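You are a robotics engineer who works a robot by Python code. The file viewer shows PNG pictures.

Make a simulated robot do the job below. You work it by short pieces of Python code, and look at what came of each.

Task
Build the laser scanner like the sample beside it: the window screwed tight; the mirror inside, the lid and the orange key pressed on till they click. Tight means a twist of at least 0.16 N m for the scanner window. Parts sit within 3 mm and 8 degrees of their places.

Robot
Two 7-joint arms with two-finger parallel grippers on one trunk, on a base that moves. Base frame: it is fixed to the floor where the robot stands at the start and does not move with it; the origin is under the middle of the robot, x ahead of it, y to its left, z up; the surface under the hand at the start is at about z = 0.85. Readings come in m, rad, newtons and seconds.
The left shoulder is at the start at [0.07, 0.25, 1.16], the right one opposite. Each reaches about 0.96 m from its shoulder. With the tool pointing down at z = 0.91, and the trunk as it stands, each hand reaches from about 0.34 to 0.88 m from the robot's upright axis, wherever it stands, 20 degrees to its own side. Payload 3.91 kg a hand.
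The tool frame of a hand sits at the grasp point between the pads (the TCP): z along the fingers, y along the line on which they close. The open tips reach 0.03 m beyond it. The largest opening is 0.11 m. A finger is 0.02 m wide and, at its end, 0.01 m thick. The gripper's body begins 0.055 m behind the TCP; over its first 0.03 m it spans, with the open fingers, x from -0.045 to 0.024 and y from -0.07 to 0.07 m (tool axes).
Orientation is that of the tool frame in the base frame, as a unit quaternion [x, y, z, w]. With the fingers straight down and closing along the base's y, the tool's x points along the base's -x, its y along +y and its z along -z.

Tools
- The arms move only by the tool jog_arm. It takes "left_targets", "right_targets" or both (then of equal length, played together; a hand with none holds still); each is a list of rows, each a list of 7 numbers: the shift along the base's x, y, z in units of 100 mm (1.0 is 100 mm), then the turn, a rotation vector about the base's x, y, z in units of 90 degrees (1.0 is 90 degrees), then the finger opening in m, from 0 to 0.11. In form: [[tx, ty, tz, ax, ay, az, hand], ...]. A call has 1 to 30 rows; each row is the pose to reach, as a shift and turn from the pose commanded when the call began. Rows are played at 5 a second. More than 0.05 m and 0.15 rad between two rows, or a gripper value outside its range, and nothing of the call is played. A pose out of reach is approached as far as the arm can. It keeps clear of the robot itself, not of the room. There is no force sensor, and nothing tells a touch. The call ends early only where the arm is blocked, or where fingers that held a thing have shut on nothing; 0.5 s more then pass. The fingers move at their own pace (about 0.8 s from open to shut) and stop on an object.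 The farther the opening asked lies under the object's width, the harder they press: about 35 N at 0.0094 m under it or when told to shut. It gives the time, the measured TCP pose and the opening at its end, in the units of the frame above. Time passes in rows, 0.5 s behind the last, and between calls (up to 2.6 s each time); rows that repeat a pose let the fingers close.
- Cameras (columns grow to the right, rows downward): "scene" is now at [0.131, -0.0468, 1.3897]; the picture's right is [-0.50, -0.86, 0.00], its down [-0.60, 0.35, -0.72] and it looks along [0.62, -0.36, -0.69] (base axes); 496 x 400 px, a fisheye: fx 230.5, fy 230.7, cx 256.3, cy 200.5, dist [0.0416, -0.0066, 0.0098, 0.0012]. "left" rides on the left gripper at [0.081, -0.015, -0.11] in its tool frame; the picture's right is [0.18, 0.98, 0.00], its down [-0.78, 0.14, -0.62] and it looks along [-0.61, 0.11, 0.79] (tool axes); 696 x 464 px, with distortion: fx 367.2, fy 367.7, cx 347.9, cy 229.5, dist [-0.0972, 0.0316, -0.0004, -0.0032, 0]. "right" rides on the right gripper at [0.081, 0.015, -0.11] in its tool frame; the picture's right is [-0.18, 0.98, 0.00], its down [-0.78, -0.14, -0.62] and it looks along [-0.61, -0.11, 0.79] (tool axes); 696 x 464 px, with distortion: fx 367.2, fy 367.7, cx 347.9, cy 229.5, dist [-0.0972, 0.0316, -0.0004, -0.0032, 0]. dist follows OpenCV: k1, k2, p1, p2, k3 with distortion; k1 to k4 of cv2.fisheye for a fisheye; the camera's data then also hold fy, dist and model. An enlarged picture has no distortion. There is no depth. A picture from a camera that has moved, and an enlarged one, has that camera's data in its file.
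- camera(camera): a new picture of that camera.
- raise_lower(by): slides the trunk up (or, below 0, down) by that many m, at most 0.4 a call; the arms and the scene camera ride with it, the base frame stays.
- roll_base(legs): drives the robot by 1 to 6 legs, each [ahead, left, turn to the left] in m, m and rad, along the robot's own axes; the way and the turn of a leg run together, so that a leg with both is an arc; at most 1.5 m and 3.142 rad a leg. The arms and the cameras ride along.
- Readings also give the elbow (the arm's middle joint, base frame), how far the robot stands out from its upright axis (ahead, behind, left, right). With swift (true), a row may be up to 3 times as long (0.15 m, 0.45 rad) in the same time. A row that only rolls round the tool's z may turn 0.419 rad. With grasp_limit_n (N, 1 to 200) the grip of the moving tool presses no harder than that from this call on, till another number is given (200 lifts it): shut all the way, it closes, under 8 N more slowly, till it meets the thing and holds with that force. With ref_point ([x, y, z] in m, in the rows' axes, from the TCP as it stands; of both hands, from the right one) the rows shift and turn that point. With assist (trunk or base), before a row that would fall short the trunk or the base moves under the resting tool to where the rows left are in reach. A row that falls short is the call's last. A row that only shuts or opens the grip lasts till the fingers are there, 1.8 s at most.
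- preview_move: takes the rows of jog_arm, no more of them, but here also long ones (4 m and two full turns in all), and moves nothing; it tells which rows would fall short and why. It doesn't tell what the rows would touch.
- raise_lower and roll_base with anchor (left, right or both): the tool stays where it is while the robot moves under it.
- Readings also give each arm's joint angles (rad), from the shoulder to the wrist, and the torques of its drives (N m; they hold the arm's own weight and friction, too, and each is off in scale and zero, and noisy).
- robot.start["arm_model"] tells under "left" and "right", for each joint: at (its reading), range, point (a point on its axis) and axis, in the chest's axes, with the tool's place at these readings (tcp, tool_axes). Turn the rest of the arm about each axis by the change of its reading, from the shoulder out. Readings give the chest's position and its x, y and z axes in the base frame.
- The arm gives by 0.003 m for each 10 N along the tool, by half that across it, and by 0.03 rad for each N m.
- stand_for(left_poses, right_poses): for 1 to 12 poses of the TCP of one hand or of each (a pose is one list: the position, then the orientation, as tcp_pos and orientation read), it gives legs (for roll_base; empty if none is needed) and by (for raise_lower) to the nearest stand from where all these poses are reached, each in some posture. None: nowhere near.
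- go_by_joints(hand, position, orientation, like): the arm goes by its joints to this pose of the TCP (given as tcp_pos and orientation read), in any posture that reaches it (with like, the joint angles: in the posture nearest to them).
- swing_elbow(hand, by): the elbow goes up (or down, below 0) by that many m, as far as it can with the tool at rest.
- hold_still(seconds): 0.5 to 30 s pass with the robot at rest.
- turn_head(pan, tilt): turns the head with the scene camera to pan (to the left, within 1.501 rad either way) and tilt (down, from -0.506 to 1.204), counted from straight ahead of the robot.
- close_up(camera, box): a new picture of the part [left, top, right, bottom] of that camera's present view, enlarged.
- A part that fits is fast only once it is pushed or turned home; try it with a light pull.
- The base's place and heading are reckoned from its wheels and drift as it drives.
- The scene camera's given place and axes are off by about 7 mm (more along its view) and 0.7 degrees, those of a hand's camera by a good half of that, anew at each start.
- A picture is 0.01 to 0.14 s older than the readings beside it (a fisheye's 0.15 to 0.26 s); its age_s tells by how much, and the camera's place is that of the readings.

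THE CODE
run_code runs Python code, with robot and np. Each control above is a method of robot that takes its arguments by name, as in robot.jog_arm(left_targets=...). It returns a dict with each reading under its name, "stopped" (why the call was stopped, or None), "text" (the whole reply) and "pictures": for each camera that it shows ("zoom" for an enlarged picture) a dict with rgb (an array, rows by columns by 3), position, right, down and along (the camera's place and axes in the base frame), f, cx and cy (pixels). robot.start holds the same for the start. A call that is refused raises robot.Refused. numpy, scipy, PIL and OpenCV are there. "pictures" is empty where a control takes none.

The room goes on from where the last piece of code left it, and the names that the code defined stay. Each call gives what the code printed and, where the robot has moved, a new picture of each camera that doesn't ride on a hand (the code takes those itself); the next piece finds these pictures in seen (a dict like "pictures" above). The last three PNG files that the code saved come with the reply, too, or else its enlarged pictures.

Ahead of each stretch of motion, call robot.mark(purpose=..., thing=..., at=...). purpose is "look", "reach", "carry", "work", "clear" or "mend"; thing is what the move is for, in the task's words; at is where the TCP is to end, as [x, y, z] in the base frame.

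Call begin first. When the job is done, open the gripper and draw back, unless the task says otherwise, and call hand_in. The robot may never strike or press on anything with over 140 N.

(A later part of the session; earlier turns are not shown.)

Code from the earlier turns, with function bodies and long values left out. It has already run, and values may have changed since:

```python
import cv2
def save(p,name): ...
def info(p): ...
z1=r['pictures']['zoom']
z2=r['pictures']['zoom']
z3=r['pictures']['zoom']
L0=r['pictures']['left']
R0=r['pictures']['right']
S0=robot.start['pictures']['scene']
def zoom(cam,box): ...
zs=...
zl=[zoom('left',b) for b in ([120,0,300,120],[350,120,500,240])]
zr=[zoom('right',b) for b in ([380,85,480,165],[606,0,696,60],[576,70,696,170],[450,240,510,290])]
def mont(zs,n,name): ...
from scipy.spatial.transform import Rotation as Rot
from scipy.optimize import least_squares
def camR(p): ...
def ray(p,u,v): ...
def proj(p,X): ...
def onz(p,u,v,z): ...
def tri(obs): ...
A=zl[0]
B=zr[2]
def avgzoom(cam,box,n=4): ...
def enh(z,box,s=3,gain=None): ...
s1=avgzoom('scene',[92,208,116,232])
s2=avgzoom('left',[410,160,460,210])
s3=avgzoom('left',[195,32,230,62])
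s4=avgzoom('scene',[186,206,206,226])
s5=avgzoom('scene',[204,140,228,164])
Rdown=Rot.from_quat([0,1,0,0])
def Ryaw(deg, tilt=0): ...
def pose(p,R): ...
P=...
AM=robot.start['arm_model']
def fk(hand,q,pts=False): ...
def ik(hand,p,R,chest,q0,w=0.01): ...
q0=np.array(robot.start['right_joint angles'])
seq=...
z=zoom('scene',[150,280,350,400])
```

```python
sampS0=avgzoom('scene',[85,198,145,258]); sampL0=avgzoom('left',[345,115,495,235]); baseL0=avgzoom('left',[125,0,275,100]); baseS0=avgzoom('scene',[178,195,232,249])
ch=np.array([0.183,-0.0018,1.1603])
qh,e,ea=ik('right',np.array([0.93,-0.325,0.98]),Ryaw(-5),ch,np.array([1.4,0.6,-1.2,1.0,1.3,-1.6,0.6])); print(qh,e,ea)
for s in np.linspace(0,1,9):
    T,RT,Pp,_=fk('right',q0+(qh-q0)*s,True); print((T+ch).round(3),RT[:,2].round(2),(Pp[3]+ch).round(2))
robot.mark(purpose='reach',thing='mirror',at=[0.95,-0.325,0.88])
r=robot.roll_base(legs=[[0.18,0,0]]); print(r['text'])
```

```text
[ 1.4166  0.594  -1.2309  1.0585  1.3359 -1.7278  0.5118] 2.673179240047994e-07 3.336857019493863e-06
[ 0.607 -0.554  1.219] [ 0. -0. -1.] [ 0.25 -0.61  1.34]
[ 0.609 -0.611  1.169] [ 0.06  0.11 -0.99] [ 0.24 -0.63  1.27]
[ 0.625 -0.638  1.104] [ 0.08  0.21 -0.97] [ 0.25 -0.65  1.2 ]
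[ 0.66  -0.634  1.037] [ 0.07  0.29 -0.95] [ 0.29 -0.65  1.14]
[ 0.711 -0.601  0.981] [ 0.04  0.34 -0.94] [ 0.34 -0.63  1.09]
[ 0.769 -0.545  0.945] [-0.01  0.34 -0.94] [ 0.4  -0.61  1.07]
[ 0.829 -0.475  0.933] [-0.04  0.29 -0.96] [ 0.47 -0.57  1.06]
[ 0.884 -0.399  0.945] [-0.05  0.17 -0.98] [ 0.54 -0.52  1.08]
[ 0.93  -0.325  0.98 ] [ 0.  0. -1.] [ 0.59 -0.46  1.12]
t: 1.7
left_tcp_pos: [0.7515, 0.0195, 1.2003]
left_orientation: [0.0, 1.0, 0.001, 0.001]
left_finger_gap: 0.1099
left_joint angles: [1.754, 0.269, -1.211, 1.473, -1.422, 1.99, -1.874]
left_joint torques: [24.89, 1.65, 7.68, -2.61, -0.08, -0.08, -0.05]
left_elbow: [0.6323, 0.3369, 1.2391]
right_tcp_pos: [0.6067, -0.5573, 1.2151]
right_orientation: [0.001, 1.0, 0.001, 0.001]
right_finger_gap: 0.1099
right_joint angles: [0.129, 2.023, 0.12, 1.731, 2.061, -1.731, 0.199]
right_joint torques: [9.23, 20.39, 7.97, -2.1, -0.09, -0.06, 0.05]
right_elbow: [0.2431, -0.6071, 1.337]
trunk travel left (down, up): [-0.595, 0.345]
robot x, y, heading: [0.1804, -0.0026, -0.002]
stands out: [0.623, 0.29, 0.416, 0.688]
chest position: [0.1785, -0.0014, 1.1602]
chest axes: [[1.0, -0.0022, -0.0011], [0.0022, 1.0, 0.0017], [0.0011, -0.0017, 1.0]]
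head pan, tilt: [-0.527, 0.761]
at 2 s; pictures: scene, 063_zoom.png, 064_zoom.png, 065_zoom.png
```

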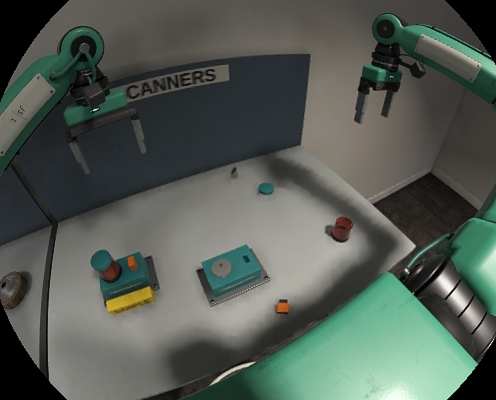

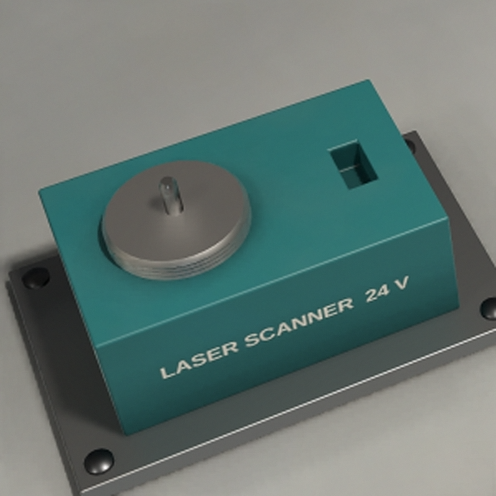

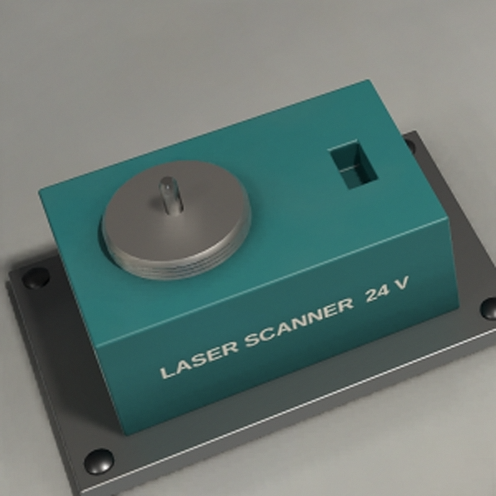

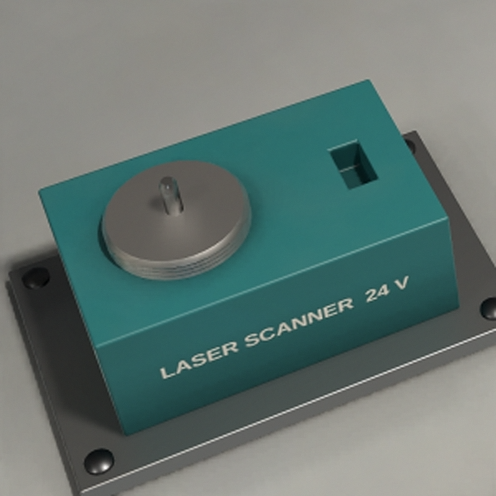

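```python
last=r
S1=seen['scene']
def shot(cam,box=None,n=3):
    if box is None:
        rr=robot.camera(camera=cam); p=dict(rr['pictures'][cam])
    else: p=avgzoom(cam,box,n)
    p['cam']=cam; p['tcp']=np.array(last['right_tcp_pos']); p['quat']=np.array(last['right_orientation']); p['gap']=last['right_finger_gap']
    return p
def shot_at(cam,X,half,n=3,ref=None):
    ref=ref or shot(cam); u,v=proj(ref,X)[0]; H,W=ref['rgb'].shape[:2]
    hx=half*(1.5 if cam!='scene' else 1); hy=half
    u=np.clip(u,hx,W-hx); v=np.clip(v,hy,H-hy)
    return shot(cam,[u-hx,v-hy,u+hx,v+hy],n)
baseS1=shot('scene',[196,238,270,312]); mirS1=shot('scene',[222,160,246,184]); lidS1=shot('scene',[254,177,278,201]); winS1=shot('scene',[327,213,359,245]); keyS1=shot('scene',[270,295,294,319]); sampS1=shot('scene',[88,240,156,308])
mont([baseS1,mirS1,lidS1,winS1,keyS1,sampS1],3,'a.png')
R1=shot('right'); L1=shot('left'); mont([R1,L1],2,'b.png')
print(robot.camera(camera='right')['text'])
```

```text
taken
at 2 s; pictures: a.png, b.png
```

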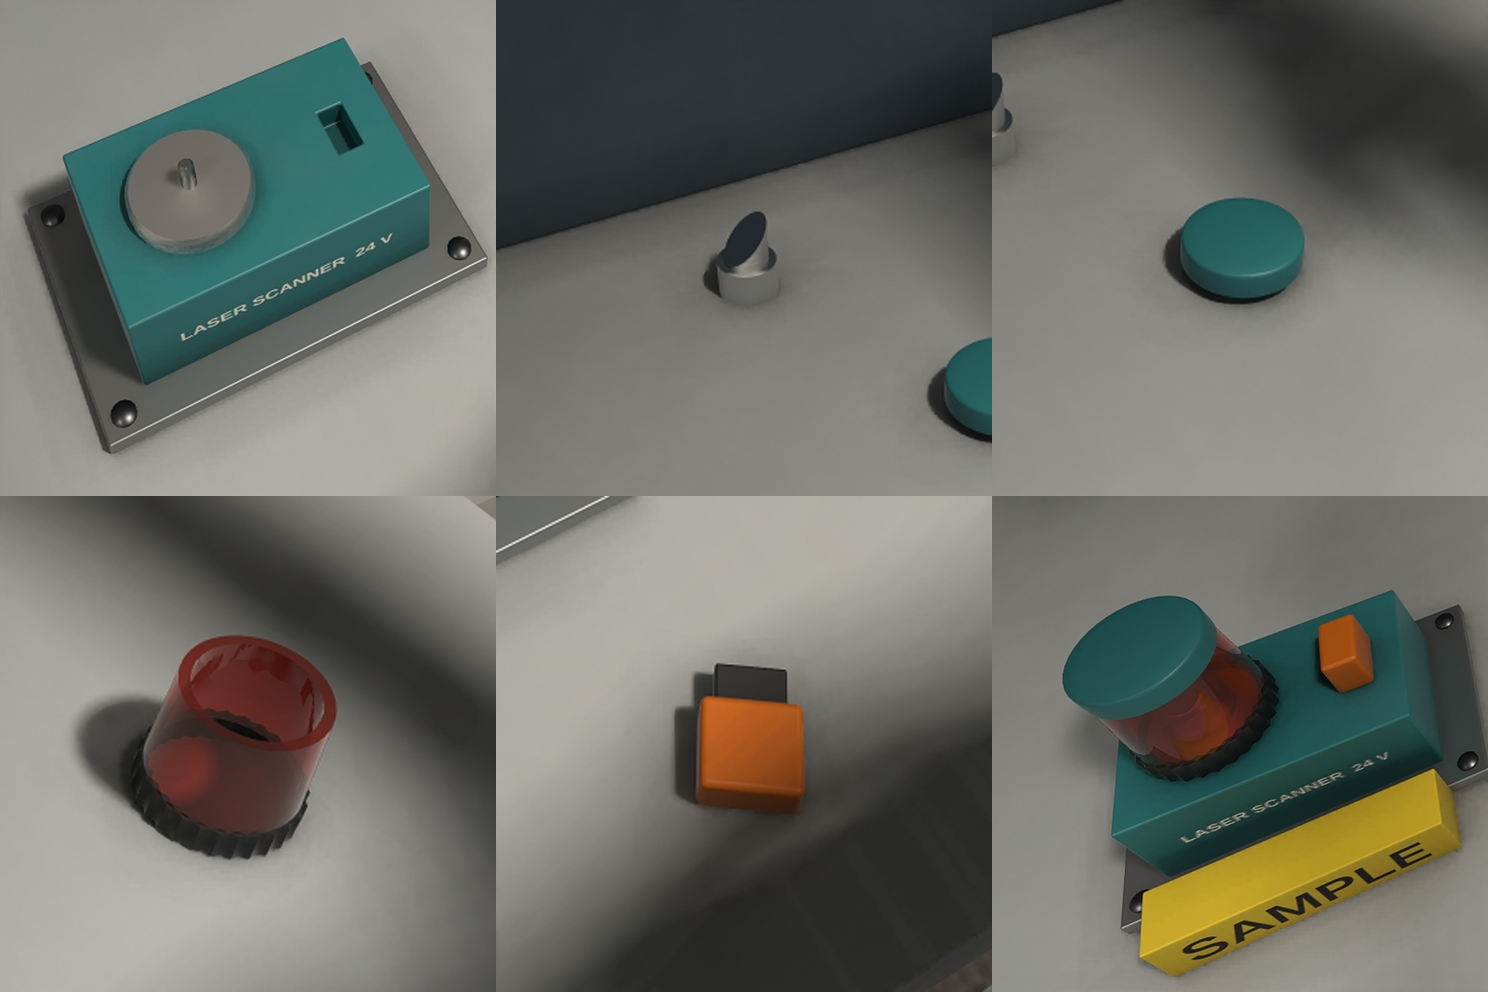

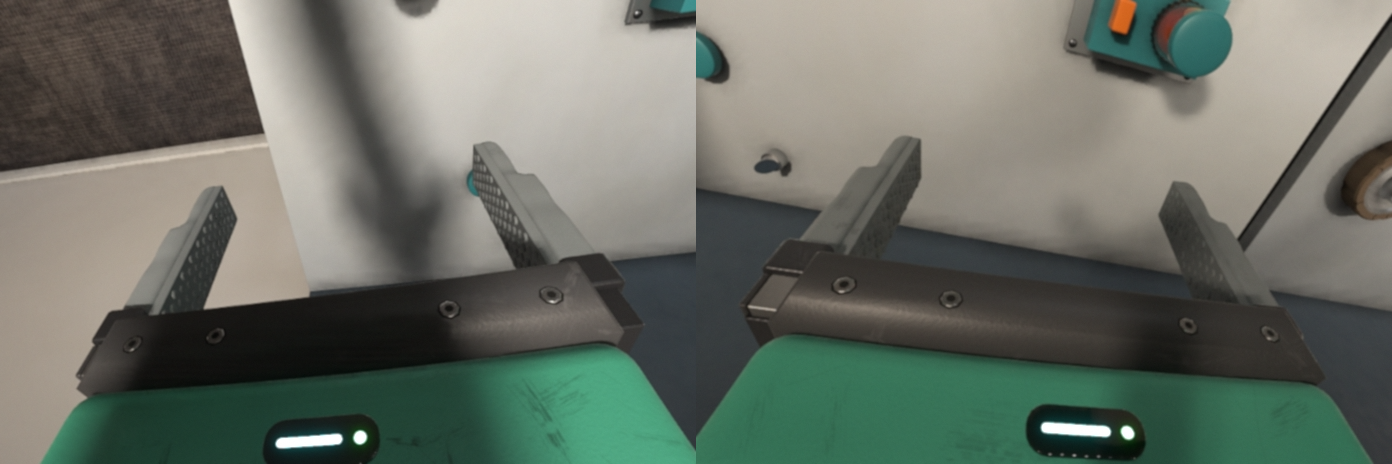

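```python
mirL1=shot('left',[46,140,106,180])
print(tri([(mirS1,253,262),(zs[0],253,253)]), tri([(mirS1,253,262),(L1,79,161)]))
print('wall',onz(L1,60,202,0.845),onz(L1,300,241,0.845),onz(mirS1,250,180,0.845),onz(R1,400,281,0.845))
fA0=shot('right',[170,170,260,240]); fB0=shot('right',[445,130,535,200])
mont([mirL1,fA0,fB0],3,'a.png')
def toolpose(p): return p['tcp'],Rot.from_quat(p['quat']).as_matrix()
t,Rt=toolpose(R1)
print('cam in tool',Rt.T@(R1['position']-t)); print(Rt.T@camR(R1))
for z in (fA0,fB0):
    print(proj(z,[t+Rt@np.array([x,y,0.03]) for y in(-.055,.055) for x in (0.01,-0.01)]))
```

```text
(array([ 0.9388, -0.3212,  0.8734]), [np.float64(1.4), np.float64(1.4)]) (array([ 0.9752, -0.3375,  0.8433]), [np.float64(1.3), np.float64(1.3)])
wall [ 1.0551 -0.3861  0.845 ] [ 1.0666 -0.0008  0.845 ] [ 1.0377 -0.3676  0.845 ] [ 1.0361 -0.5351  0.845 ]
cam in tool [ 0.0812  0.0152 -0.1128]
[[-0.1781 -0.7759 -0.605 ]
 [ 0.984  -0.14   -0.1103]
 [ 0.0009 -0.6151  0.7885]]
[[ 402.2078   61.0327]
 [ 506.3741  292.9318]
 [2029.4899 -206.0368]
 [2020.8664   62.8601]]
[[-1364.6413   324.6724]
 [-1263.0153   550.9161]
 [  222.956     64.1159]
 [  214.5428   326.4551]]
at 2 s; pictures: none, as the robot has not moved
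```

```python
for p in (R0,R1,fA0,L0,L1,S0,S1,baseS1): print(p['position'],p['along'],p['right'])
rr=robot.camera(camera='right'); print({k:v for k,v in rr.items() if k!='pictures'})
rr=robot.preview_move(right_targets=[[0,0,0,0,0,0,0.11]]); print({k:v for k,v in rr.items() if k!='pictures'})
mont([mirL1,fA0,fB0],3,'c.png')
```

```text
[ 0.3524 -0.5425  1.325 ] [ 0.6041 -0.1097 -0.7893] [ 0.1784  0.984  -0.0001]
[ 0.5253 -0.5422  1.3278] [ 0.6064 -0.1099 -0.7875] [0.1801 0.9836 0.0014]
[ 0.5253 -0.5422  1.3278] [ 0.6064 -0.1099 -0.7875] [0.1801 0.9836 0.0014]
[0.4964 0.0085 1.3089] [ 0.6053  0.1106 -0.7883] [-0.1778  0.9841  0.0016]
[0.6691 0.0071 1.3103] [ 0.6079  0.1111 -0.7862] [-0.1779  0.984   0.0016]
[ 0.131  -0.0468  1.3897] [ 0.624  -0.3632 -0.6919] [-0.5029 -0.8643  0.0002]
[ 0.306  -0.0469  1.39  ] [ 0.6246 -0.3646 -0.6906] [-0.5049 -0.8632 -0.0009]
[ 0.306  -0.0469  1.39  ] [ 0.6246 -0.3646 -0.6906] [-0.5049 -0.8632 -0.0009]
{'stopped': None, 'text': 'taken', 'taken': ''}
{'stopped': None, 'text': 'every row is in reach', 'every row is in reach': ''}
at 2 s; pictures: scene
```

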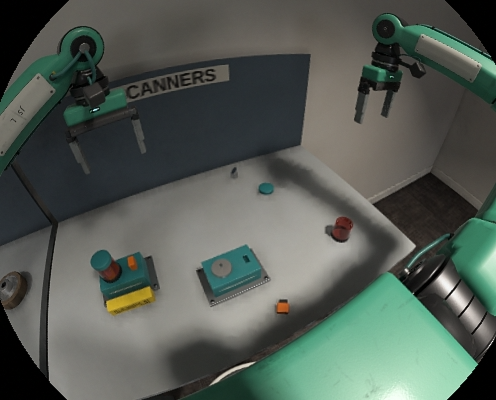

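```python
mont([mirL1,fA0,fB0],2,'c.png')
```

```text
at 2 s; pictures: c.png
```

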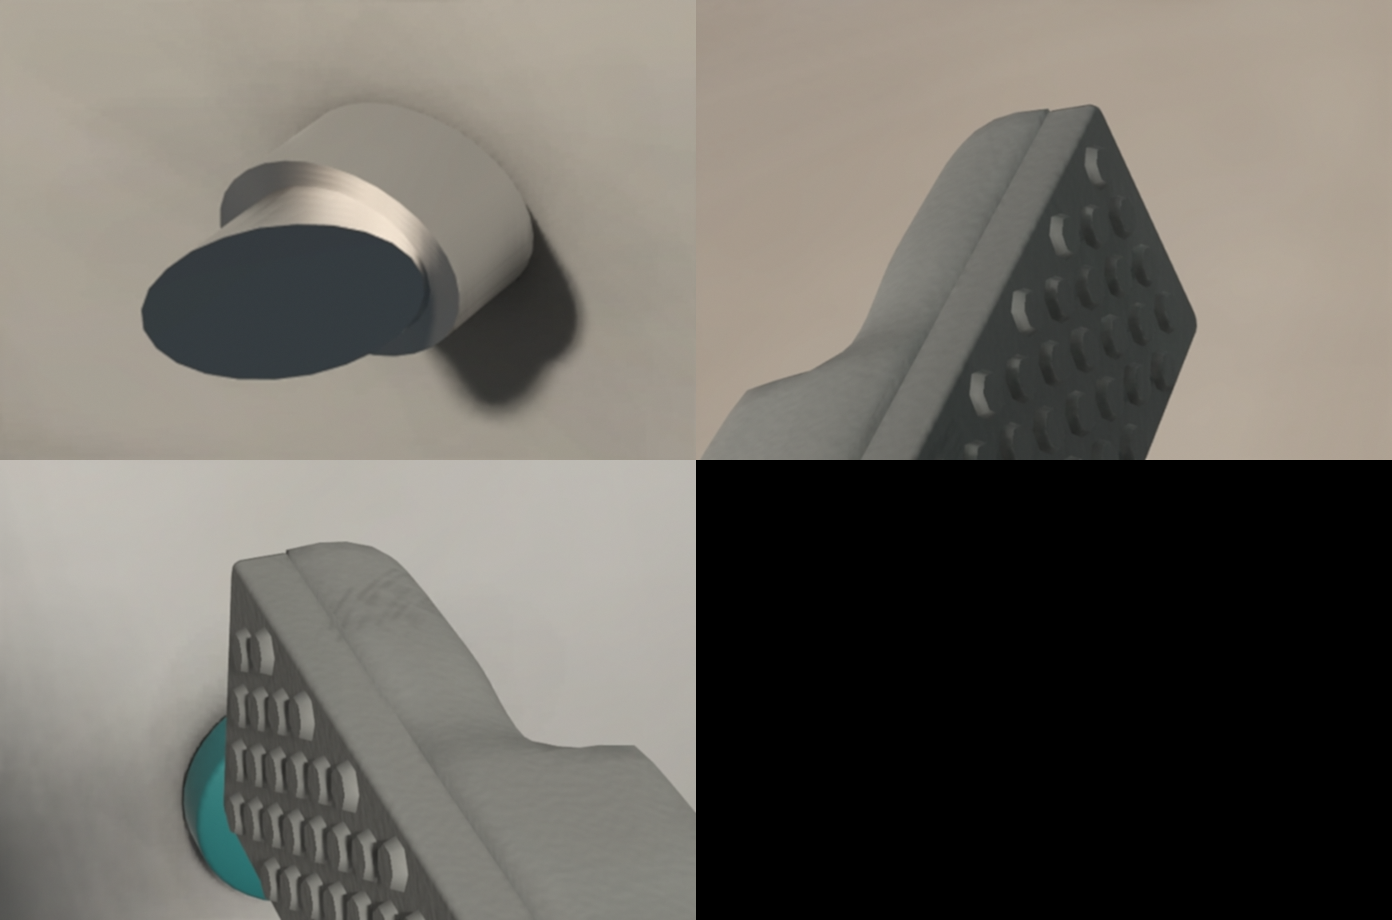

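```python
print(tri([(mirS1,252,261),(mirL1,339,258)]))
ch=np.array(last['chest position']); q0=np.array(last['right_joint angles'])
ph=np.array([0.925,-0.33,1.02])
qh,e,ea=ik('right',ph,Ryaw(-5),ch,qh); print(qh,e,ea)
print(min((fk('right',q0+(qh-q0)*s)[0]+ch)[2] for s in np.linspace(0,1,21)))
robot.mark(purpose='reach',thing='mirror',at=[0.96,-0.33,0.88])
last=robot.go_by_joints(hand='right',position=ph.tolist(),orientation=Ryaw(-5).as_quat().tolist(),like=qh.tolist()); print(last['text'])
R2=shot('right'); save(R2,'a.png'); print(R2['position'])
```

```text
(array([ 0.9742, -0.3382,  0.8473]), [np.float64(1.4), np.float64(1.4)])
[ 1.4715  0.5955 -1.2196  1.0483  1.351  -1.7851  0.5022] 1.8915682308347864e-07 1.836012825693753e-06
0.9593729301482287
t: 6.3
left_tcp_pos: [0.7555, 0.0187, 1.2]
left_orientation: [0.001, 1.0, 0.001, -0.001]
left_finger_gap: 0.1099
left_joint angles: [1.754, 0.267, -1.208, 1.473, -1.424, 1.993, -1.871]
left_joint torques: [26.29, 1.75, 7.77, -1.9, 0.11, -0.14, -0.03]
left_elbow: [0.6372, 0.3358, 1.2382]
right_tcp_pos: [0.925, -0.3304, 1.0187]
right_orientation: [0.043, 0.999, 0.001, 0.0]
right_finger_gap: 0.1099
right_joint angles: [1.485, 0.618, -1.236, 1.096, 1.374, -1.785, 0.529]
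right_joint torques: [29.29, 1.44, 7.74, 3.51, -0.08, -0.14, 0.2]
right_elbow: [0.5854, -0.4675, 1.1376]
trunk travel left (down, up): [-0.595, 0.345]
robot x, y, heading: [0.1804, -0.0026, -0.002]
stands out: [0.799, 0.29, 0.416, 0.547]
chest position: [0.1839, -0.0014, 1.1595]
chest axes: [[1.0, -0.0022, -0.0048], [0.0022, 1.0, 0.0009], [0.0047, -0.0009, 1.0]]
head pan, tilt: [-0.527, 0.761]
[ 0.846  -0.3108  1.1309]
at 6 s; pictures: scene, a.png
```

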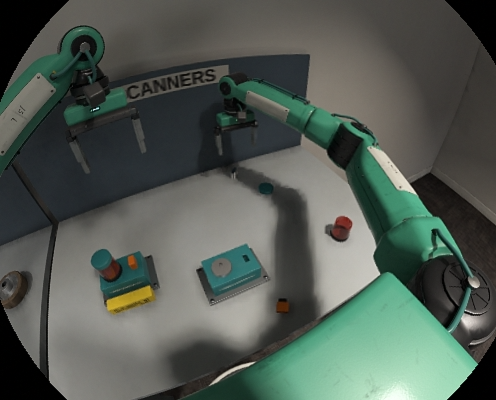

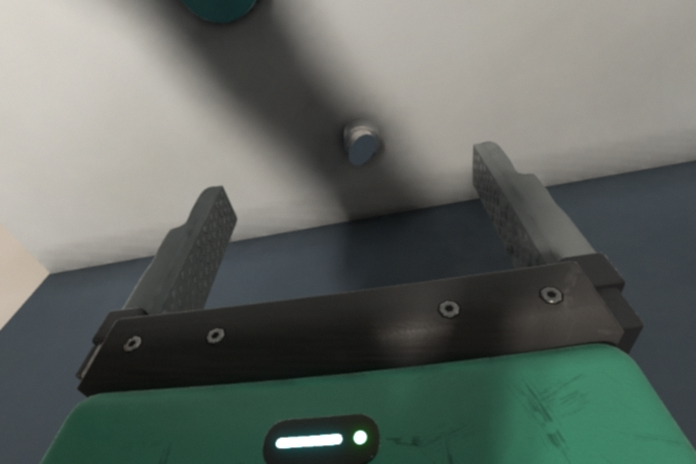

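```python
mirR2=shot('right',[316,113,406,173]); mirS2=shot('scene',[205,115,265,185]); 
mont([mirR2,mirS2],2,'a.png')
print(onz(R2,380,217,0.84))
```

```text
[ 1.0581 -0.3349  0.84  ]
at 6 s; pictures: a.png
```

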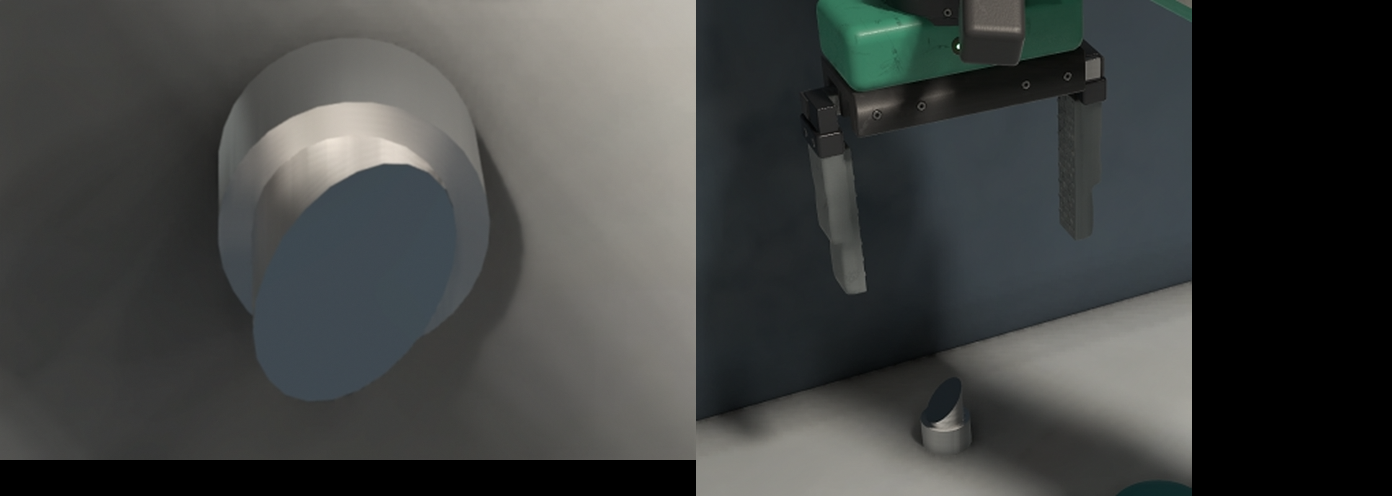

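```python
from scipy.sparse import lil_matrix
Mc=np.array([[-0.1781,-0.7762,-0.6048],[0.9840,-0.1405,-0.1095],[0,-0.6146,0.7888]]); U,_,Vt=np.linalg.svd(Mc); Mc=U@Vt; tc=np.array([0.081,0.015,-0.110])
PAR={};PRI={};OBS=[]
def par(n,v,s):
    v=np.atleast_1d(np.array(v,float)); PAR[n]=v.copy(); PRI[n]=(v.copy(),np.ones_like(v)*np.array(s))
par('scene',np.zeros(6),[.004,.004,.007,.008,.008,.008]); par('left',np.zeros(6),[.002,.002,.004,.005,.005,.005]); par('right',np.zeros(6),[.002,.002,.004,.005,.005,.005])
par('stand0',np.zeros(3),[.006,.006,.006])
def rv(v): return cv2.Rodrigues(np.array(v,float))[0]
def Rz(a): c,s=np.cos(a),np.sin(a); return np.array([[c,-s,0],[s,c,0],[0,0,1.]])
def key(p): return 'n_%s_%.4f_%.4f_%.4f'%(p['cam'],*p['position'])
def reg(p,cam=None,stand=None):
    if cam: p['cam']=cam
    if stand is not None: p['stand']=stand
    U,_,Vt=np.linalg.svd(camR(p)); p['R']=U@Vt; p['key']=key(p)
    if p['key'] not in PAR: par(p['key'],np.zeros(6),[.0007]*3+[.0012]*3)
    return p
def nomcam(P,p):
    n=P[p['key']]; R=rv(n[3:])@p['R']; o=p['position']+n[:3]
    if p.get('stand',1)!=1:
        s=P['stand%d'%p['stand']]; Z=Rz(s[2]); o=Z@o+[s[0],s[1],0]; R=Z@R
    return o,R
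def truecam(P,p):
    o,R=nomcam(P,p); c=P[p['cam']]; return o+R@c[:3],R@rv(c[3:])
def tool(P,p):
    o,R=nomcam(P,p); Rt=R@Mc.T; return o-Rt@tc,Rt
def cproj(P,p,X):
    o,R=truecam(P,p); c=(np.atleast_2d(X)-o)@R
    return np.c_[p['f']*c[:,0]/c[:,2]+p['cx'],p['f']*c[:,1]/c[:,2]+p['cy']]
def corr(p):
    reg(p); o,R=truecam(PAR,p); q=dict(p); q['position']=o; q['right'],q['down'],q['along']=R.T; return q
def pt(p,fn,uv,s=1.5,tag=''): reg(p); OBS.append(dict(k='pt',p=p,fn=fn,uv=np.array(uv,float).reshape(-1,2),s=s,tag=tag))
def cv_(p,fn,uv,s=1.5,tag=''): reg(p); OBS.append(dict(k='cv',p=p,fn=fn,uv=np.array(uv,float).reshape(-1,2),s=s,tag=tag))
def ores(P,o):
    q=cproj(P,o['p'],o['fn'](P))
    if o['k']=='pt': return ((q-o['uv'])/o['s']).ravel()
    a=q[:-1];d=q[1:]-a; L=np.linalg.norm(d,axis=1)+1e-9; w=o['uv'][:,None]-a[None]
    t=np.clip((w*d).sum(2)/L**2,0,1); i=np.linalg.norm(w-t[...,None]*d,axis=2).argmin(1); w=w[np.arange(len(i)),i]
    return (w[:,0]*d[i,1]-w[:,1]*d[i,0])/L[i]/o['s']
class Rec(dict):
    def __getitem__(s,k): s.used.add(k); return dict.__getitem__(s,k)
def solve(free=None,obs=None,it=8,show=True):
    global COV,IDX
    obs=OBS if obs is None else obs
    for o in obs:
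        if 'dep' not in o: r=Rec(PAR); r.used=set(); ores(r,o); o['dep']=r.used
    names=[n for n in PAR if (free is None or n in free)]; IDX={};k=0
    for n in names: IDX[n]=np.arange(k,k+len(PAR[n])); k+=len(PAR[n])
    for _ in range(it):
        H=np.zeros((k,k));g=np.zeros(k)
        for n in names:
            i=IDX[n]; H[i,i]+=1/PRI[n][1]**2; g[i]+=(PAR[n]-PRI[n][0])/PRI[n][1]**2
        for o in obs:
            ds=[n for n in o['dep'] if n in IDX]
            if not ds: continue
            r=ores(PAR,o); J=[];ii=[]
            for n in ds:
                for j in range(len(PAR[n])):
                    PAR[n][j]+=1e-7; J.append((ores(PAR,o)-r)/1e-7); PAR[n][j]-=1e-7; ii.append(IDX[n][j])
            J=np.array(J).T; J[np.abs(J)>1e6]=0; w=1/np.sqrt(1+(r/2)**2)
            H[np.ix_(ii,ii)]+=J.T@(J*w[:,None]); g[ii]+=J.T@(w*r)
        d=-np.linalg.solve(H,g)
        for n in names: PAR[n]+=d[IDX[n]]
        if np.abs(d).max()<2e-5: break
    COV=np.linalg.inv(H)
    if show:
        for o in obs:
            e=np.sqrt(np.mean(ores(PAR,o)**2))
            if e>1.6: print('  res',o['tag'],o['p']['key'],round(e*o['s'],1))
def show(*ns):
    for n in ns: print(n,PAR[n],'+-',np.sqrt(np.diag(COV))[IDX[n]] if n in IDX else '')
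TH=np.linspace(0,2*np.pi,73)
def circ(c,r,R=np.eye(3)): return np.array(c)+(np.c_[np.cos(TH),np.sin(TH),0*TH]*r)@R.T
# models
par('table',0.84,.02); par('box',[0.594,-0.135,0.895,0.0],[.02,.02,.02,.2]); par('boxdim',[0.04,0.063,0.05,0.006],[.01,.01,.01,.003])
par('slot',[-0.041,0.011,0.006],.005); par('spin',[0.023,0.02,0.007,0.023],.005); par('screw',[0.047,0.074,0.002],[.005,.005,.002]); par('plate',[0.055,0.082],.01)
par('samp',[0.713,0.135,0.0],[.02,.02,.2])
def inbox(P,X,which='box'):
    b=P['box']
    if which=='samp': s=P['samp']; b=[s[0],s[1],b[2],s[2]]
    return np.atleast_2d(X)@Rz(b[3]).T+b[:3]
SG={'FR':(1,-1),'FL':(1,1),'NR':(-1,-1),'NL':(-1,1)}
def top(c,w='box'): return lambda P: inbox(P,[SG[c][0]*P['boxdim'][0],SG[c][1]*P['boxdim'][1],0],w)
def bot(c,w='box'): return lambda P: inbox(P,[SG[c][0]*P['boxdim'][0],SG[c][1]*P['boxdim'][1],-P['boxdim'][2]],w)
def plt_(c,w='box'): return lambda P: inbox(P,[SG[c][0]*P['plate'][0],SG[c][1]*P['plate'][1],-P['boxdim'][2]],w)
def plb(c,w='box'): return lambda P: inbox(P,[SG[c][0]*P['plate'][0],SG[c][1]*P['plate'][1],P['table'][0]-P['box'][2]],w)
def slot(c): return lambda P: inbox(P,[SG[c][0]*P['slot'][1],P['slot'][0]+SG[c][1]*P['slot'][2],0])
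spintop=lambda P: inbox(P,[0,P['spin'][0],P['spin'][1]])
disc=lambda P: circ(inbox(P,[0,P['spin'][0],P['spin'][2]])[0],P['spin'][3])
for p in [z1,z2,z3,baseS0,sampS0,s1,s4,s5]+zs: reg(p,'scene',0)
for p in zl+[sampL0,baseL0,s2,s3]: reg(p,'left',0)
for p in zr: reg(p,'right',0)
def pts(p,l,s=1.5):
    for i,(fn,uv) in enumerate(l): pt(p,fn,uv,s,str(uv))
pts(A,[(top('FR'),(79,248)),(top('FL'),(507,350)),(top('NL'),(529,60)),(bot('NL'),(561,39)),(slot('FR'),(121,157)),(slot('FL'),(167,169)),(slot('NL'),(160,81)),(slot('NR'),(113,68)),(spintop,(354,194)),(plt_('FL'),(586,362))])
pts(B,[(top('FR'),(353,414)),(top('NR'),(463,151)),(bot('NR'),(348,99)),(bot('FR'),(254,344)),(slot('FR'),(444,319)),(slot('FL'),(486,317)),(slot('NL'),(518,242)),(slot('NR'),(476,246)),(plt_('NR'),(291,54)),(plt_('FR'),(173,392)),(plb('NR'),(277,47))])
pts(baseS0,[(top('FR'),(369,79)),(top('FL'),(38,189)),(top('NL'),(95,347)),(top('NR'),(448,217)),(bot('NL'),(124,435)),(bot('NR'),(458,308)),(spintop,(168,181))],1.2)
pts(baseS1,[(top('FR'),(345,38)),(top('FL'),(63,156)),(top('NL'),(129,327)),(top('NR'),(430,183)),(bot('NL'),(145,384)),(bot('NR'),(429,246)),(spintop,(186,163)),(plt_('NL'),(109,446)),(plt_('NR'),(487,258)),(plt_('FR'),(371,62)),(plb('NL'),(111,453)),(plb('NR'),(487,265)),(slot('FL'),(316,111)),(slot('FR'),(341,101)),(slot('NR'),(363,145)),(slot('NL'),(339,156))],1.2)
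pts(sampS1,[(top('FR','samp'),(1393-992,590-496)),(top('NL','samp'),(1111-992,835-496)),(top('NR','samp'),(1408-992,715-496)),(bot('NR','samp'),(1442-992,759-496))],1.2)
pts(z1,[(top('FR','samp'),(347,134)),(top('NL','samp'),(134,284)),(top('NR','samp'),(354,210))],1.2)
pts(zl[1],[(top('FR','samp'),(785-696,280)),(top('NL','samp'),(1215-696,154)),(top('NR','samp'),(848-696,70)),(bot('NR','samp'),(840-696,12))])
# fingers
def pad(pr,sx,sy,gap): 
    def f(P): t,R=tool(P,pr); return t+R@np.array([sx*P['pad'][0],sy*(gap/2+P['pad'][1]),P['pad'][2]])
    return f
par('pad',[0.01,0,0.03],[.001,.0007,.0005]); reg(R2); reg(R1)
pts(fA0,[(pad(R1,1,-1,.11),(402,101)),(pad(R1,-1,-1,.11),(503,324))],3); pts(fB0,[(pad(R1,1,1,.11),(233,102)),(pad(R1,-1,1,.11),(225,356))],3)
pts(mirS2,[(pad(R2,1,1,.11),(866-696,292)),(pad(R2,1,-1,.11),(1076-696,240)),(pad(R2,-1,-1,.11),(1059-696,223))],1.5)
# mirror: x,y,yaw ; dims r,h,r2,hc,slope
par('mir',[0.97,-0.335,1.8],[.03,.03,1]); par('mirdim',[0.013,0.016,0.01,0.028,1.0],[.005,.005,.005,.01,.3])
def mirgeo(P,part):
    r,h,r2,hc,k=P['mirdim']
    if part=='b': return circ([0,0,0],r)
    if part=='t': return circ([0,0,h],r)
    if part=='i': return circ([0,0,h],r2)
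    X=circ([0,0,hc],r2); X[:,2]-=k*X[:,0]; return X
def mirT(part): return lambda P: mirgeo(P,part)@Rz(P['mir'][2]).T+[P['mir'][0],P['mir'][1],P['table'][0]]
cv_(mirR2,mirT('b'),[(228,117),(265,69),(320,41),(360,38),(410,49),(452,80),(472,116)],2,'mb')
cv_(mirR2,mirT('t'),[(219,235),(226,190),(270,131),(325,105),(365,102),(420,117),(465,152),(489,215),(481,268),(450,316),(236,295)],2,'mt')
cv_(mirR2,mirT('f'),[(253,325),(265,268),(300,210),(345,175),(390,163),(435,180),(457,230),(445,295),(410,350),(365,388),(316,401),(272,381)],2,'mf')
cv_(mirL1,mirT('b'),[(335,108),(375,102),(430,115),(480,148),(518,190),(533,235)],2,'Lmb')
cv_(mirL1,mirT('t'),[(221,208),(240,175),(285,161),(345,172),(405,208),(447,260),(459,300),(440,341),(395,355)],2,'Lmt')
cv_(mirL1,mirT('f'),[(142,312),(165,270),(225,236),(300,224),(370,236),(415,264),(424,290),(345,365),(265,380),(185,362)],2,'Lmf')
def overlay(p,fns,crop=None,s=1):
    reg(p); im=np.ascontiguousarray(p['rgb']).copy(); x0=y0=0
    if crop: x0,y0=crop[:2]; im=im[crop[1]:crop[3],crop[0]:crop[2]]
    im=cv2.resize(im,None,fx=s,fy=s,interpolation=cv2.INTER_CUBIC)
    for fn in fns:
        q=(cproj(PAR,p,fn(PAR))-[x0,y0]+.5)*s-.5
        for u in q: cv2.circle(im,(int(round(u[0]*16)),int(round(u[1]*16))),16 if len(q)>4 else 32,(255,255,0),-1,cv2.LINE_AA,4)
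    return im
solve(it=15); show('scene','left','right','stand0','table','box','boxdim','slot','spin','plate','samp','pad','mir','mirdim')
mf=[mirT(k) for k in 'btf']
mont([overlay(mirR2,mf),overlay(mirL1,mf),overlay(mirS1,mf,[190,200,310,320],4),overlay(baseS1,[disc,spintop]+[slot(c) for c in SG]+[top(c) for c in SG])],2,'a.png')
```

```text
res (586, 362) n_left_0.4964_0.0085_1.3089 3.3
scene [-0.0008  0.0018  0.0011  0.0117  0.0004  0.0032] +- [0.0022 0.0021 0.0026 0.0027 0.0029 0.0024]
left [-0.0028  0.0008 -0.0034  0.      0.0008 -0.0011] +- [0.0016 0.0015 0.0018 0.0027 0.0025 0.0027]
right [-0.0002 -0.0011 -0.0031 -0.0023 -0.0005  0.0012] +- [0.0005 0.0006 0.0012 0.0028 0.0027 0.0016]
stand0 [-0.0072 -0.0013  0.0005] +- [0.0015 0.002  0.0023]
table [0.8492] +- [0.0019]
box [ 0.5852 -0.1376  0.9061 -0.0562] +- [0.0019 0.0017 0.0018 0.0033]
boxdim [0.0395 0.0623 0.0494 0.006 ] +- [0.0002 0.0003 0.0003 0.003 ]
slot [-0.0417  0.0112  0.0058] +- [0.0003 0.0001 0.0001]
spin [0.0224 0.0219 0.007  0.023 ] +- [0.0003 0.0005 0.005  0.005 ]
plate [0.0546 0.0823] +- [0.0003 0.0004]
samp [ 0.7009  0.1281 -0.0546] +- [0.0021 0.0022 0.0044]
pad [0.0098 0.0007 0.0301] +- [0.0001 0.0004 0.0005]
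mir [ 0.9644 -0.3307  1.5929] +- [0.0013 0.0008 0.0225]
mirdim [0.0141 0.0173 0.0106 0.0288 0.9489] +- [0.0001 0.0002 0.0001 0.0003 0.0221]
at 6 s; pictures: a.png
```

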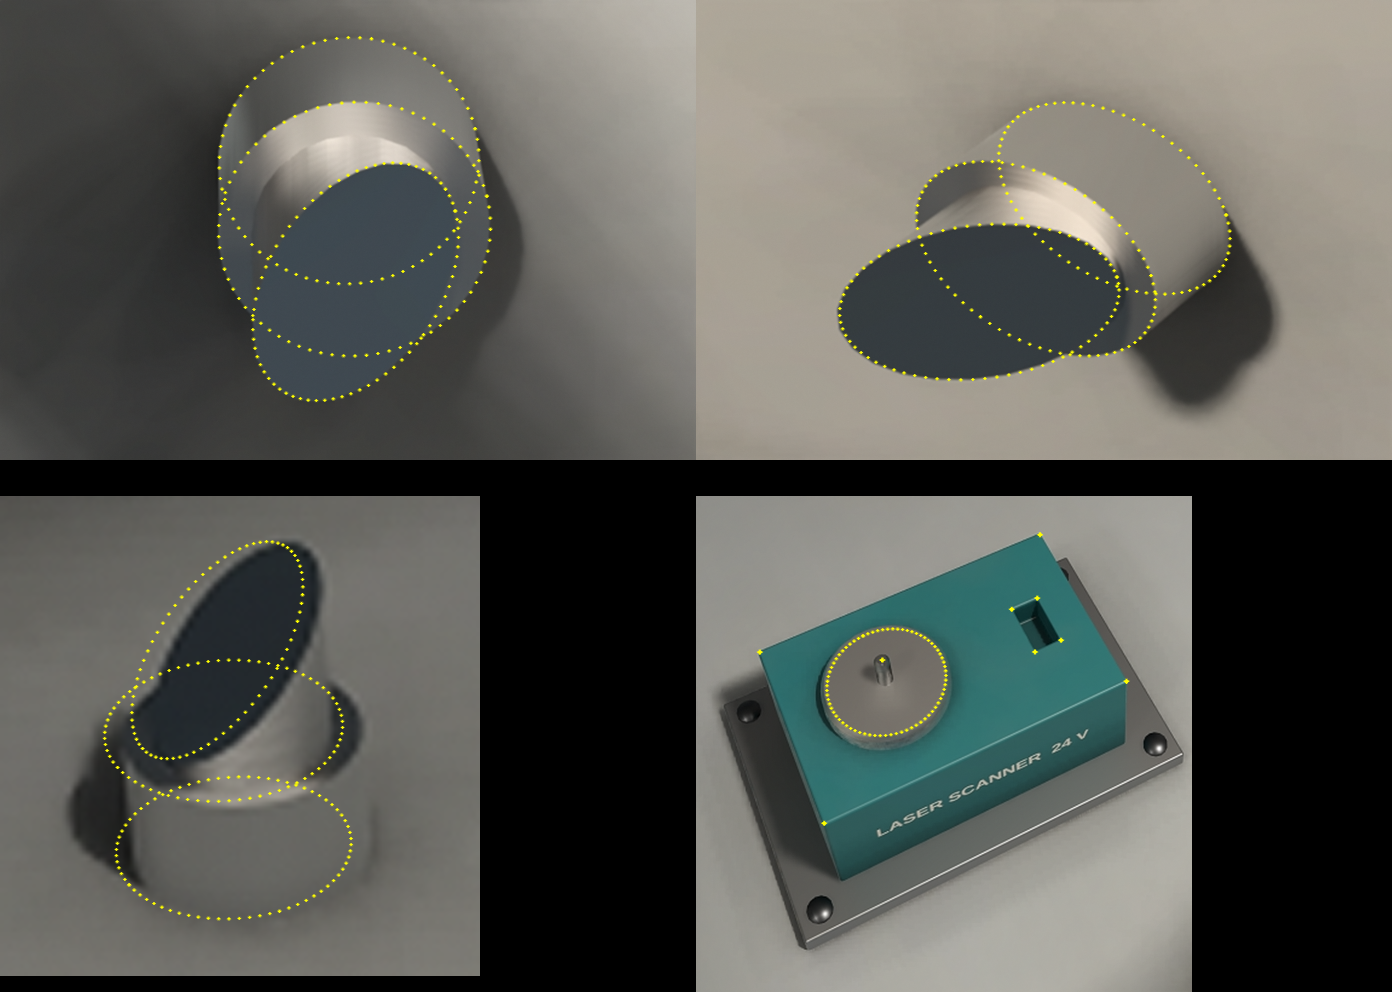

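```python
def uncrop(l,crop,s,off=(0,0)): return (np.array(l,float)-off+.5)/s-.5+crop[:2]
c=[190,200,310,320]
cv_(mirS1,mirT('f'),uncrop([(290,541),(322,585),(308,660),(262,728),(228,753),(165,668),(200,598),(245,555)],c,4,(0,496)),0.8,'Smf')
cv_(mirS1,mirT('t'),uncrop([(361,732),(345,695),(332,773),(123,740),(150,780),(140,697)],c,4,(0,496)),0.8,'Smt')
c=[195,195,315,315]
cv_(s5,mirT('f'),uncrop([(992,738),(1026,790),(1003,885),(950,953),(905,980),(853,900),(885,820),(935,763)],c,5,(660,660)),0.8,'S0mf')
cv_(s5,mirT('t'),uncrop([(1081,950),(1060,912),(1045,993),(816,965),(850,1005),(835,925)],c,5,(660,660)),0.8,'S0mt')
cv_(A,disc,[(281,160),(300,110),(350,87),(400,100),(440,140),(455,195),(435,255),(385,275),(330,255),(293,210)],1.5,'disc')
solve(it=10); show('scene','left','right','stand0','table','box','boxdim','slot','spin','samp','pad','mir','mirdim')
par('smir',[np.pi,0.0],[1,.005])
def smir(part): return lambda P: inbox(P,mirgeo(P,part)@Rz(P['smir'][0]).T+[0,P['spin'][0],P['spin'][2]+P['smir'][1]],'samp')
def enhp(p,box):
    q=dict(p); a=p['f32']; b=a[box[1]:box[3],box[0]:box[2]]; lo,hi=np.percentile(b,0.5),np.percentile(b,99.5); q['rgb']=(np.clip((a-lo)/(hi-lo),0,1)*255).astype(np.uint8); return q
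c=[120,120,380,380]
mont([overlay(enhp(s1,c),[smir(k) for k in 'btf'],c,2.5),overlay(enhp(s1,c),[],c,2.5),overlay(enhp(s2,[130,10,570,450]),[smir(k) for k in 'btf'],[130,10,570,450],1.5)],2,'a.png')
```

```text
res (586, 362) n_left_0.4964_0.0085_1.3089 3.2
scene [-0.0015  0.0043  0.0003  0.0151  0.0004  0.0032] +- [0.0021 0.0018 0.0026 0.002  0.0027 0.0023]
left [-0.0027  0.0011 -0.0029  0.0004  0.0009 -0.0016] +- [0.0016 0.0015 0.0018 0.0027 0.0025 0.0027]
right [-0.     -0.0013 -0.0033 -0.0037 -0.0015  0.001 ] +- [0.0005 0.0006 0.0012 0.0027 0.0026 0.0016]
stand0 [-0.0078  0.0004  0.0006] +- [0.0013 0.0014 0.0015]
table [0.8483] +- [0.0018]
box [ 0.5854 -0.1357  0.9056 -0.0555] +- [0.0015 0.0014 0.0017 0.0029]
boxdim [0.0396 0.0624 0.0494 0.006 ] +- [0.0002 0.0003 0.0003 0.003 ]
slot [-0.0417  0.0112  0.0058] +- [0.0003 0.0001 0.0001]
spin [0.0226 0.022  0.007  0.0241] +- [0.0002 0.0005 0.0007 0.0002]
samp [ 0.701   0.1302 -0.0534] +- [0.0017 0.0019 0.0041]
pad [0.0098 0.0007 0.03  ] +- [0.0001 0.0004 0.0005]
mir [ 0.9649 -0.331   1.6568] +- [0.0013 0.0008 0.0184]
mirdim [0.0141 0.0173 0.0105 0.0287 0.9731] +- [0.0001 0.0002 0.0001 0.0002 0.0182]
at 6 s; pictures: a.png
```

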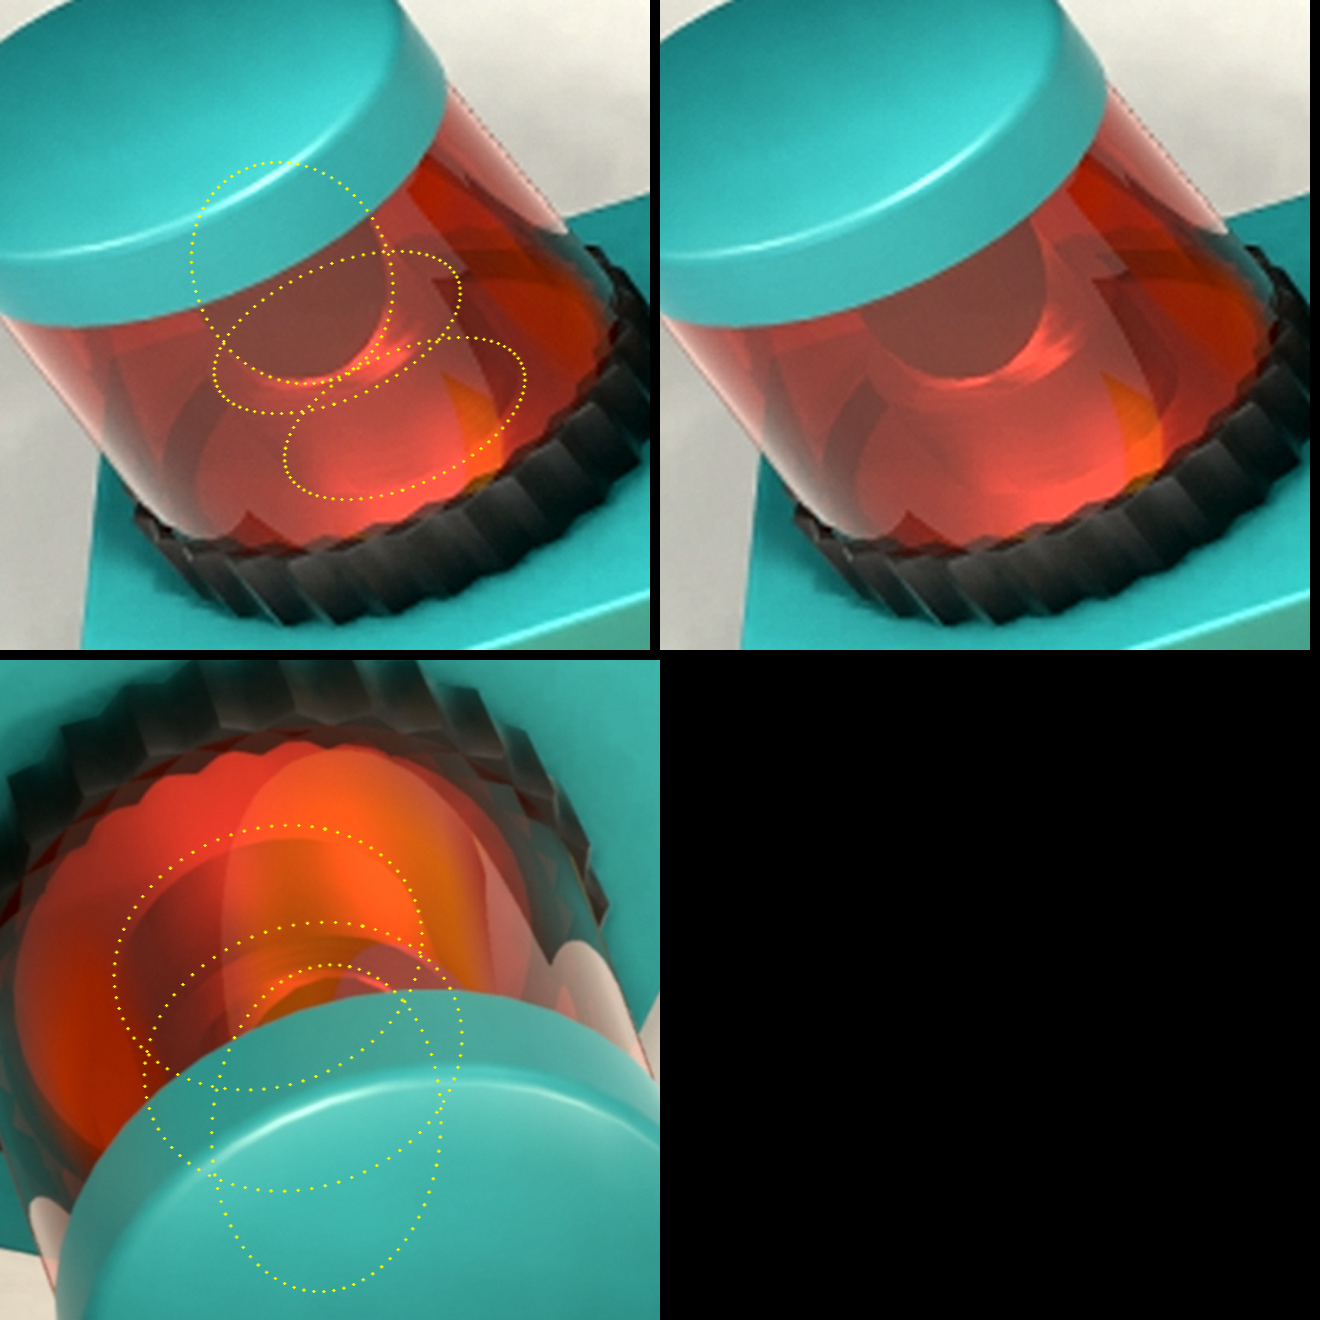

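```python
from scipy.spatial.transform import Slerp
from scipy.interpolate import PchipInterpolator
CMD=dict(p=ph.copy(),R=Ryaw(-5),g=0.11)
def plan(wps,step=0.035,ang=0.12,nmin=2,ease=True):
    """wps: list of (p,R,g); smooth path from the commanded pose"""
    W=[(CMD['p'],CMD['R'],CMD['g'])]+[(np.array(p,float),R,g) for p,R,g in wps]
    d=[max(np.linalg.norm(b[0]-a[0])/step,(b[1]*a[1].inv()).magnitude()/ang,0.3) for a,b in zip(W,W[1:])]
    s=np.r_[0,np.cumsum(d)]; n=max(nmin,int(np.ceil(s[-1])))
    fp=PchipInterpolator(s,[w[0] for w in W]); fr=Slerp(s,Rot.concatenate([w[1] for w in W]))
    while True:
        u=np.linspace(0,1,n+1)
        if ease: u=0.55*u+0.45*(3*u**2-2*u**3)
        u=np.clip(u*s[-1],0,s[-1]); Pp=fp(u); Rr=fr(u); G=np.interp(u,s,[w[2] for w in W])
        if np.linalg.norm(np.diff(Pp,axis=0),axis=1).max()<0.049 and (Rr[1:]*Rr[:-1].inv()).magnitude().max()<max(0.147,min(0.41,ang*1.25)): break
        n+=1
    return [(Pp[i],Rr[i],G[i]) for i in range(1,n+1)]
def rows_of(path):
    return [[float(x) for x in np.r_[(p-CMD['p'])*10,(R*CMD['R'].inv()).as_rotvec()/(np.pi/2),g]] for p,R,g in path]
def brief(r):
    print('stopped',r['stopped'],'| t',r['t'],'| tcp',r['right_tcp_pos'],'cmd',CMD['p'],'| rot err',((Rot.from_quat(r['right_orientation'])*CMD['R'].inv()).as_rotvec()),'| gap',r['right_finger_gap'])
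    print('  q',r['right_joint angles'],'tau',r['right_joint torques'],'elbow',r['right_elbow'],'chest',r['chest position'])
LOG=[]
def play(path,**kw):
    global last
    assert len(path)<=30,len(path)
    last=robot.jog_arm(right_targets=rows_of(path),**kw)
    CMD['p'],CMD['R'],CMD['g']=path[-1][0].copy(),path[-1][1],path[-1][2]
    brief(last); LOG.append((dict(CMD),{k:v for k,v in last.items() if k!='pictures'}))
    if last['stopped']: print(last['text'])
    return last
def move(wps,step=0.035,ang=0.12,nmin=2,**kw): return play(plan(wps,step,ang,nmin),**kw)
def prev(wps,**kw):
    path=plan(wps,**kw); print(len(path),robot.preview_move(right_targets=rows_of(path))['text'])
robot.mark(purpose='reach',thing='mirror',at=[0.965,-0.331,0.883])
w=[([0.965,-0.331,0.925],Ryaw(-5),0.05)]
prev(w); move(w,step=0.03)
R3=reg(shot('right')); print(tool(PAR,R3))
mirR3=shot_at('right',[0.965,-0.331,0.866],50,ref=R3); fR3=shot_at('right',np.array(last['right_tcp_pos'])+[0,0,-0.03],65,ref=R3)
mont([overlay(mirR3,mf),overlay(fR3,[pad(R3,a,b,0.05) for a in(1,-1) for b in (1,-1)]),mirR3,fR3],2,'a.png')
```

```text
3 every row is in reach
stopped None | t 7.6 | tcp [0.9653, -0.3314, 0.9254] cmd [ 0.965 -0.331  0.925] | rot err [0.0021 0.0019 0.0012] | gap 0.0498
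  q [1.407, 0.504, -1.293, 0.852, 1.333, -1.618, 0.407] tau [30.91, 2.23, 6.76, 3.71, -0.28, 0.0, 0.16] elbow [0.6029, -0.4248, 1.1052] chest [0.1842, -0.0013, 1.1591]
(array([ 0.9652, -0.3316,  0.9264]), array([[-0.9962,  0.0877, -0.0006],
       [ 0.0877,  0.9961,  0.0018],
       [ 0.0007,  0.0018, -1.    ]]))
at 8 s; pictures: scene, a.png
```

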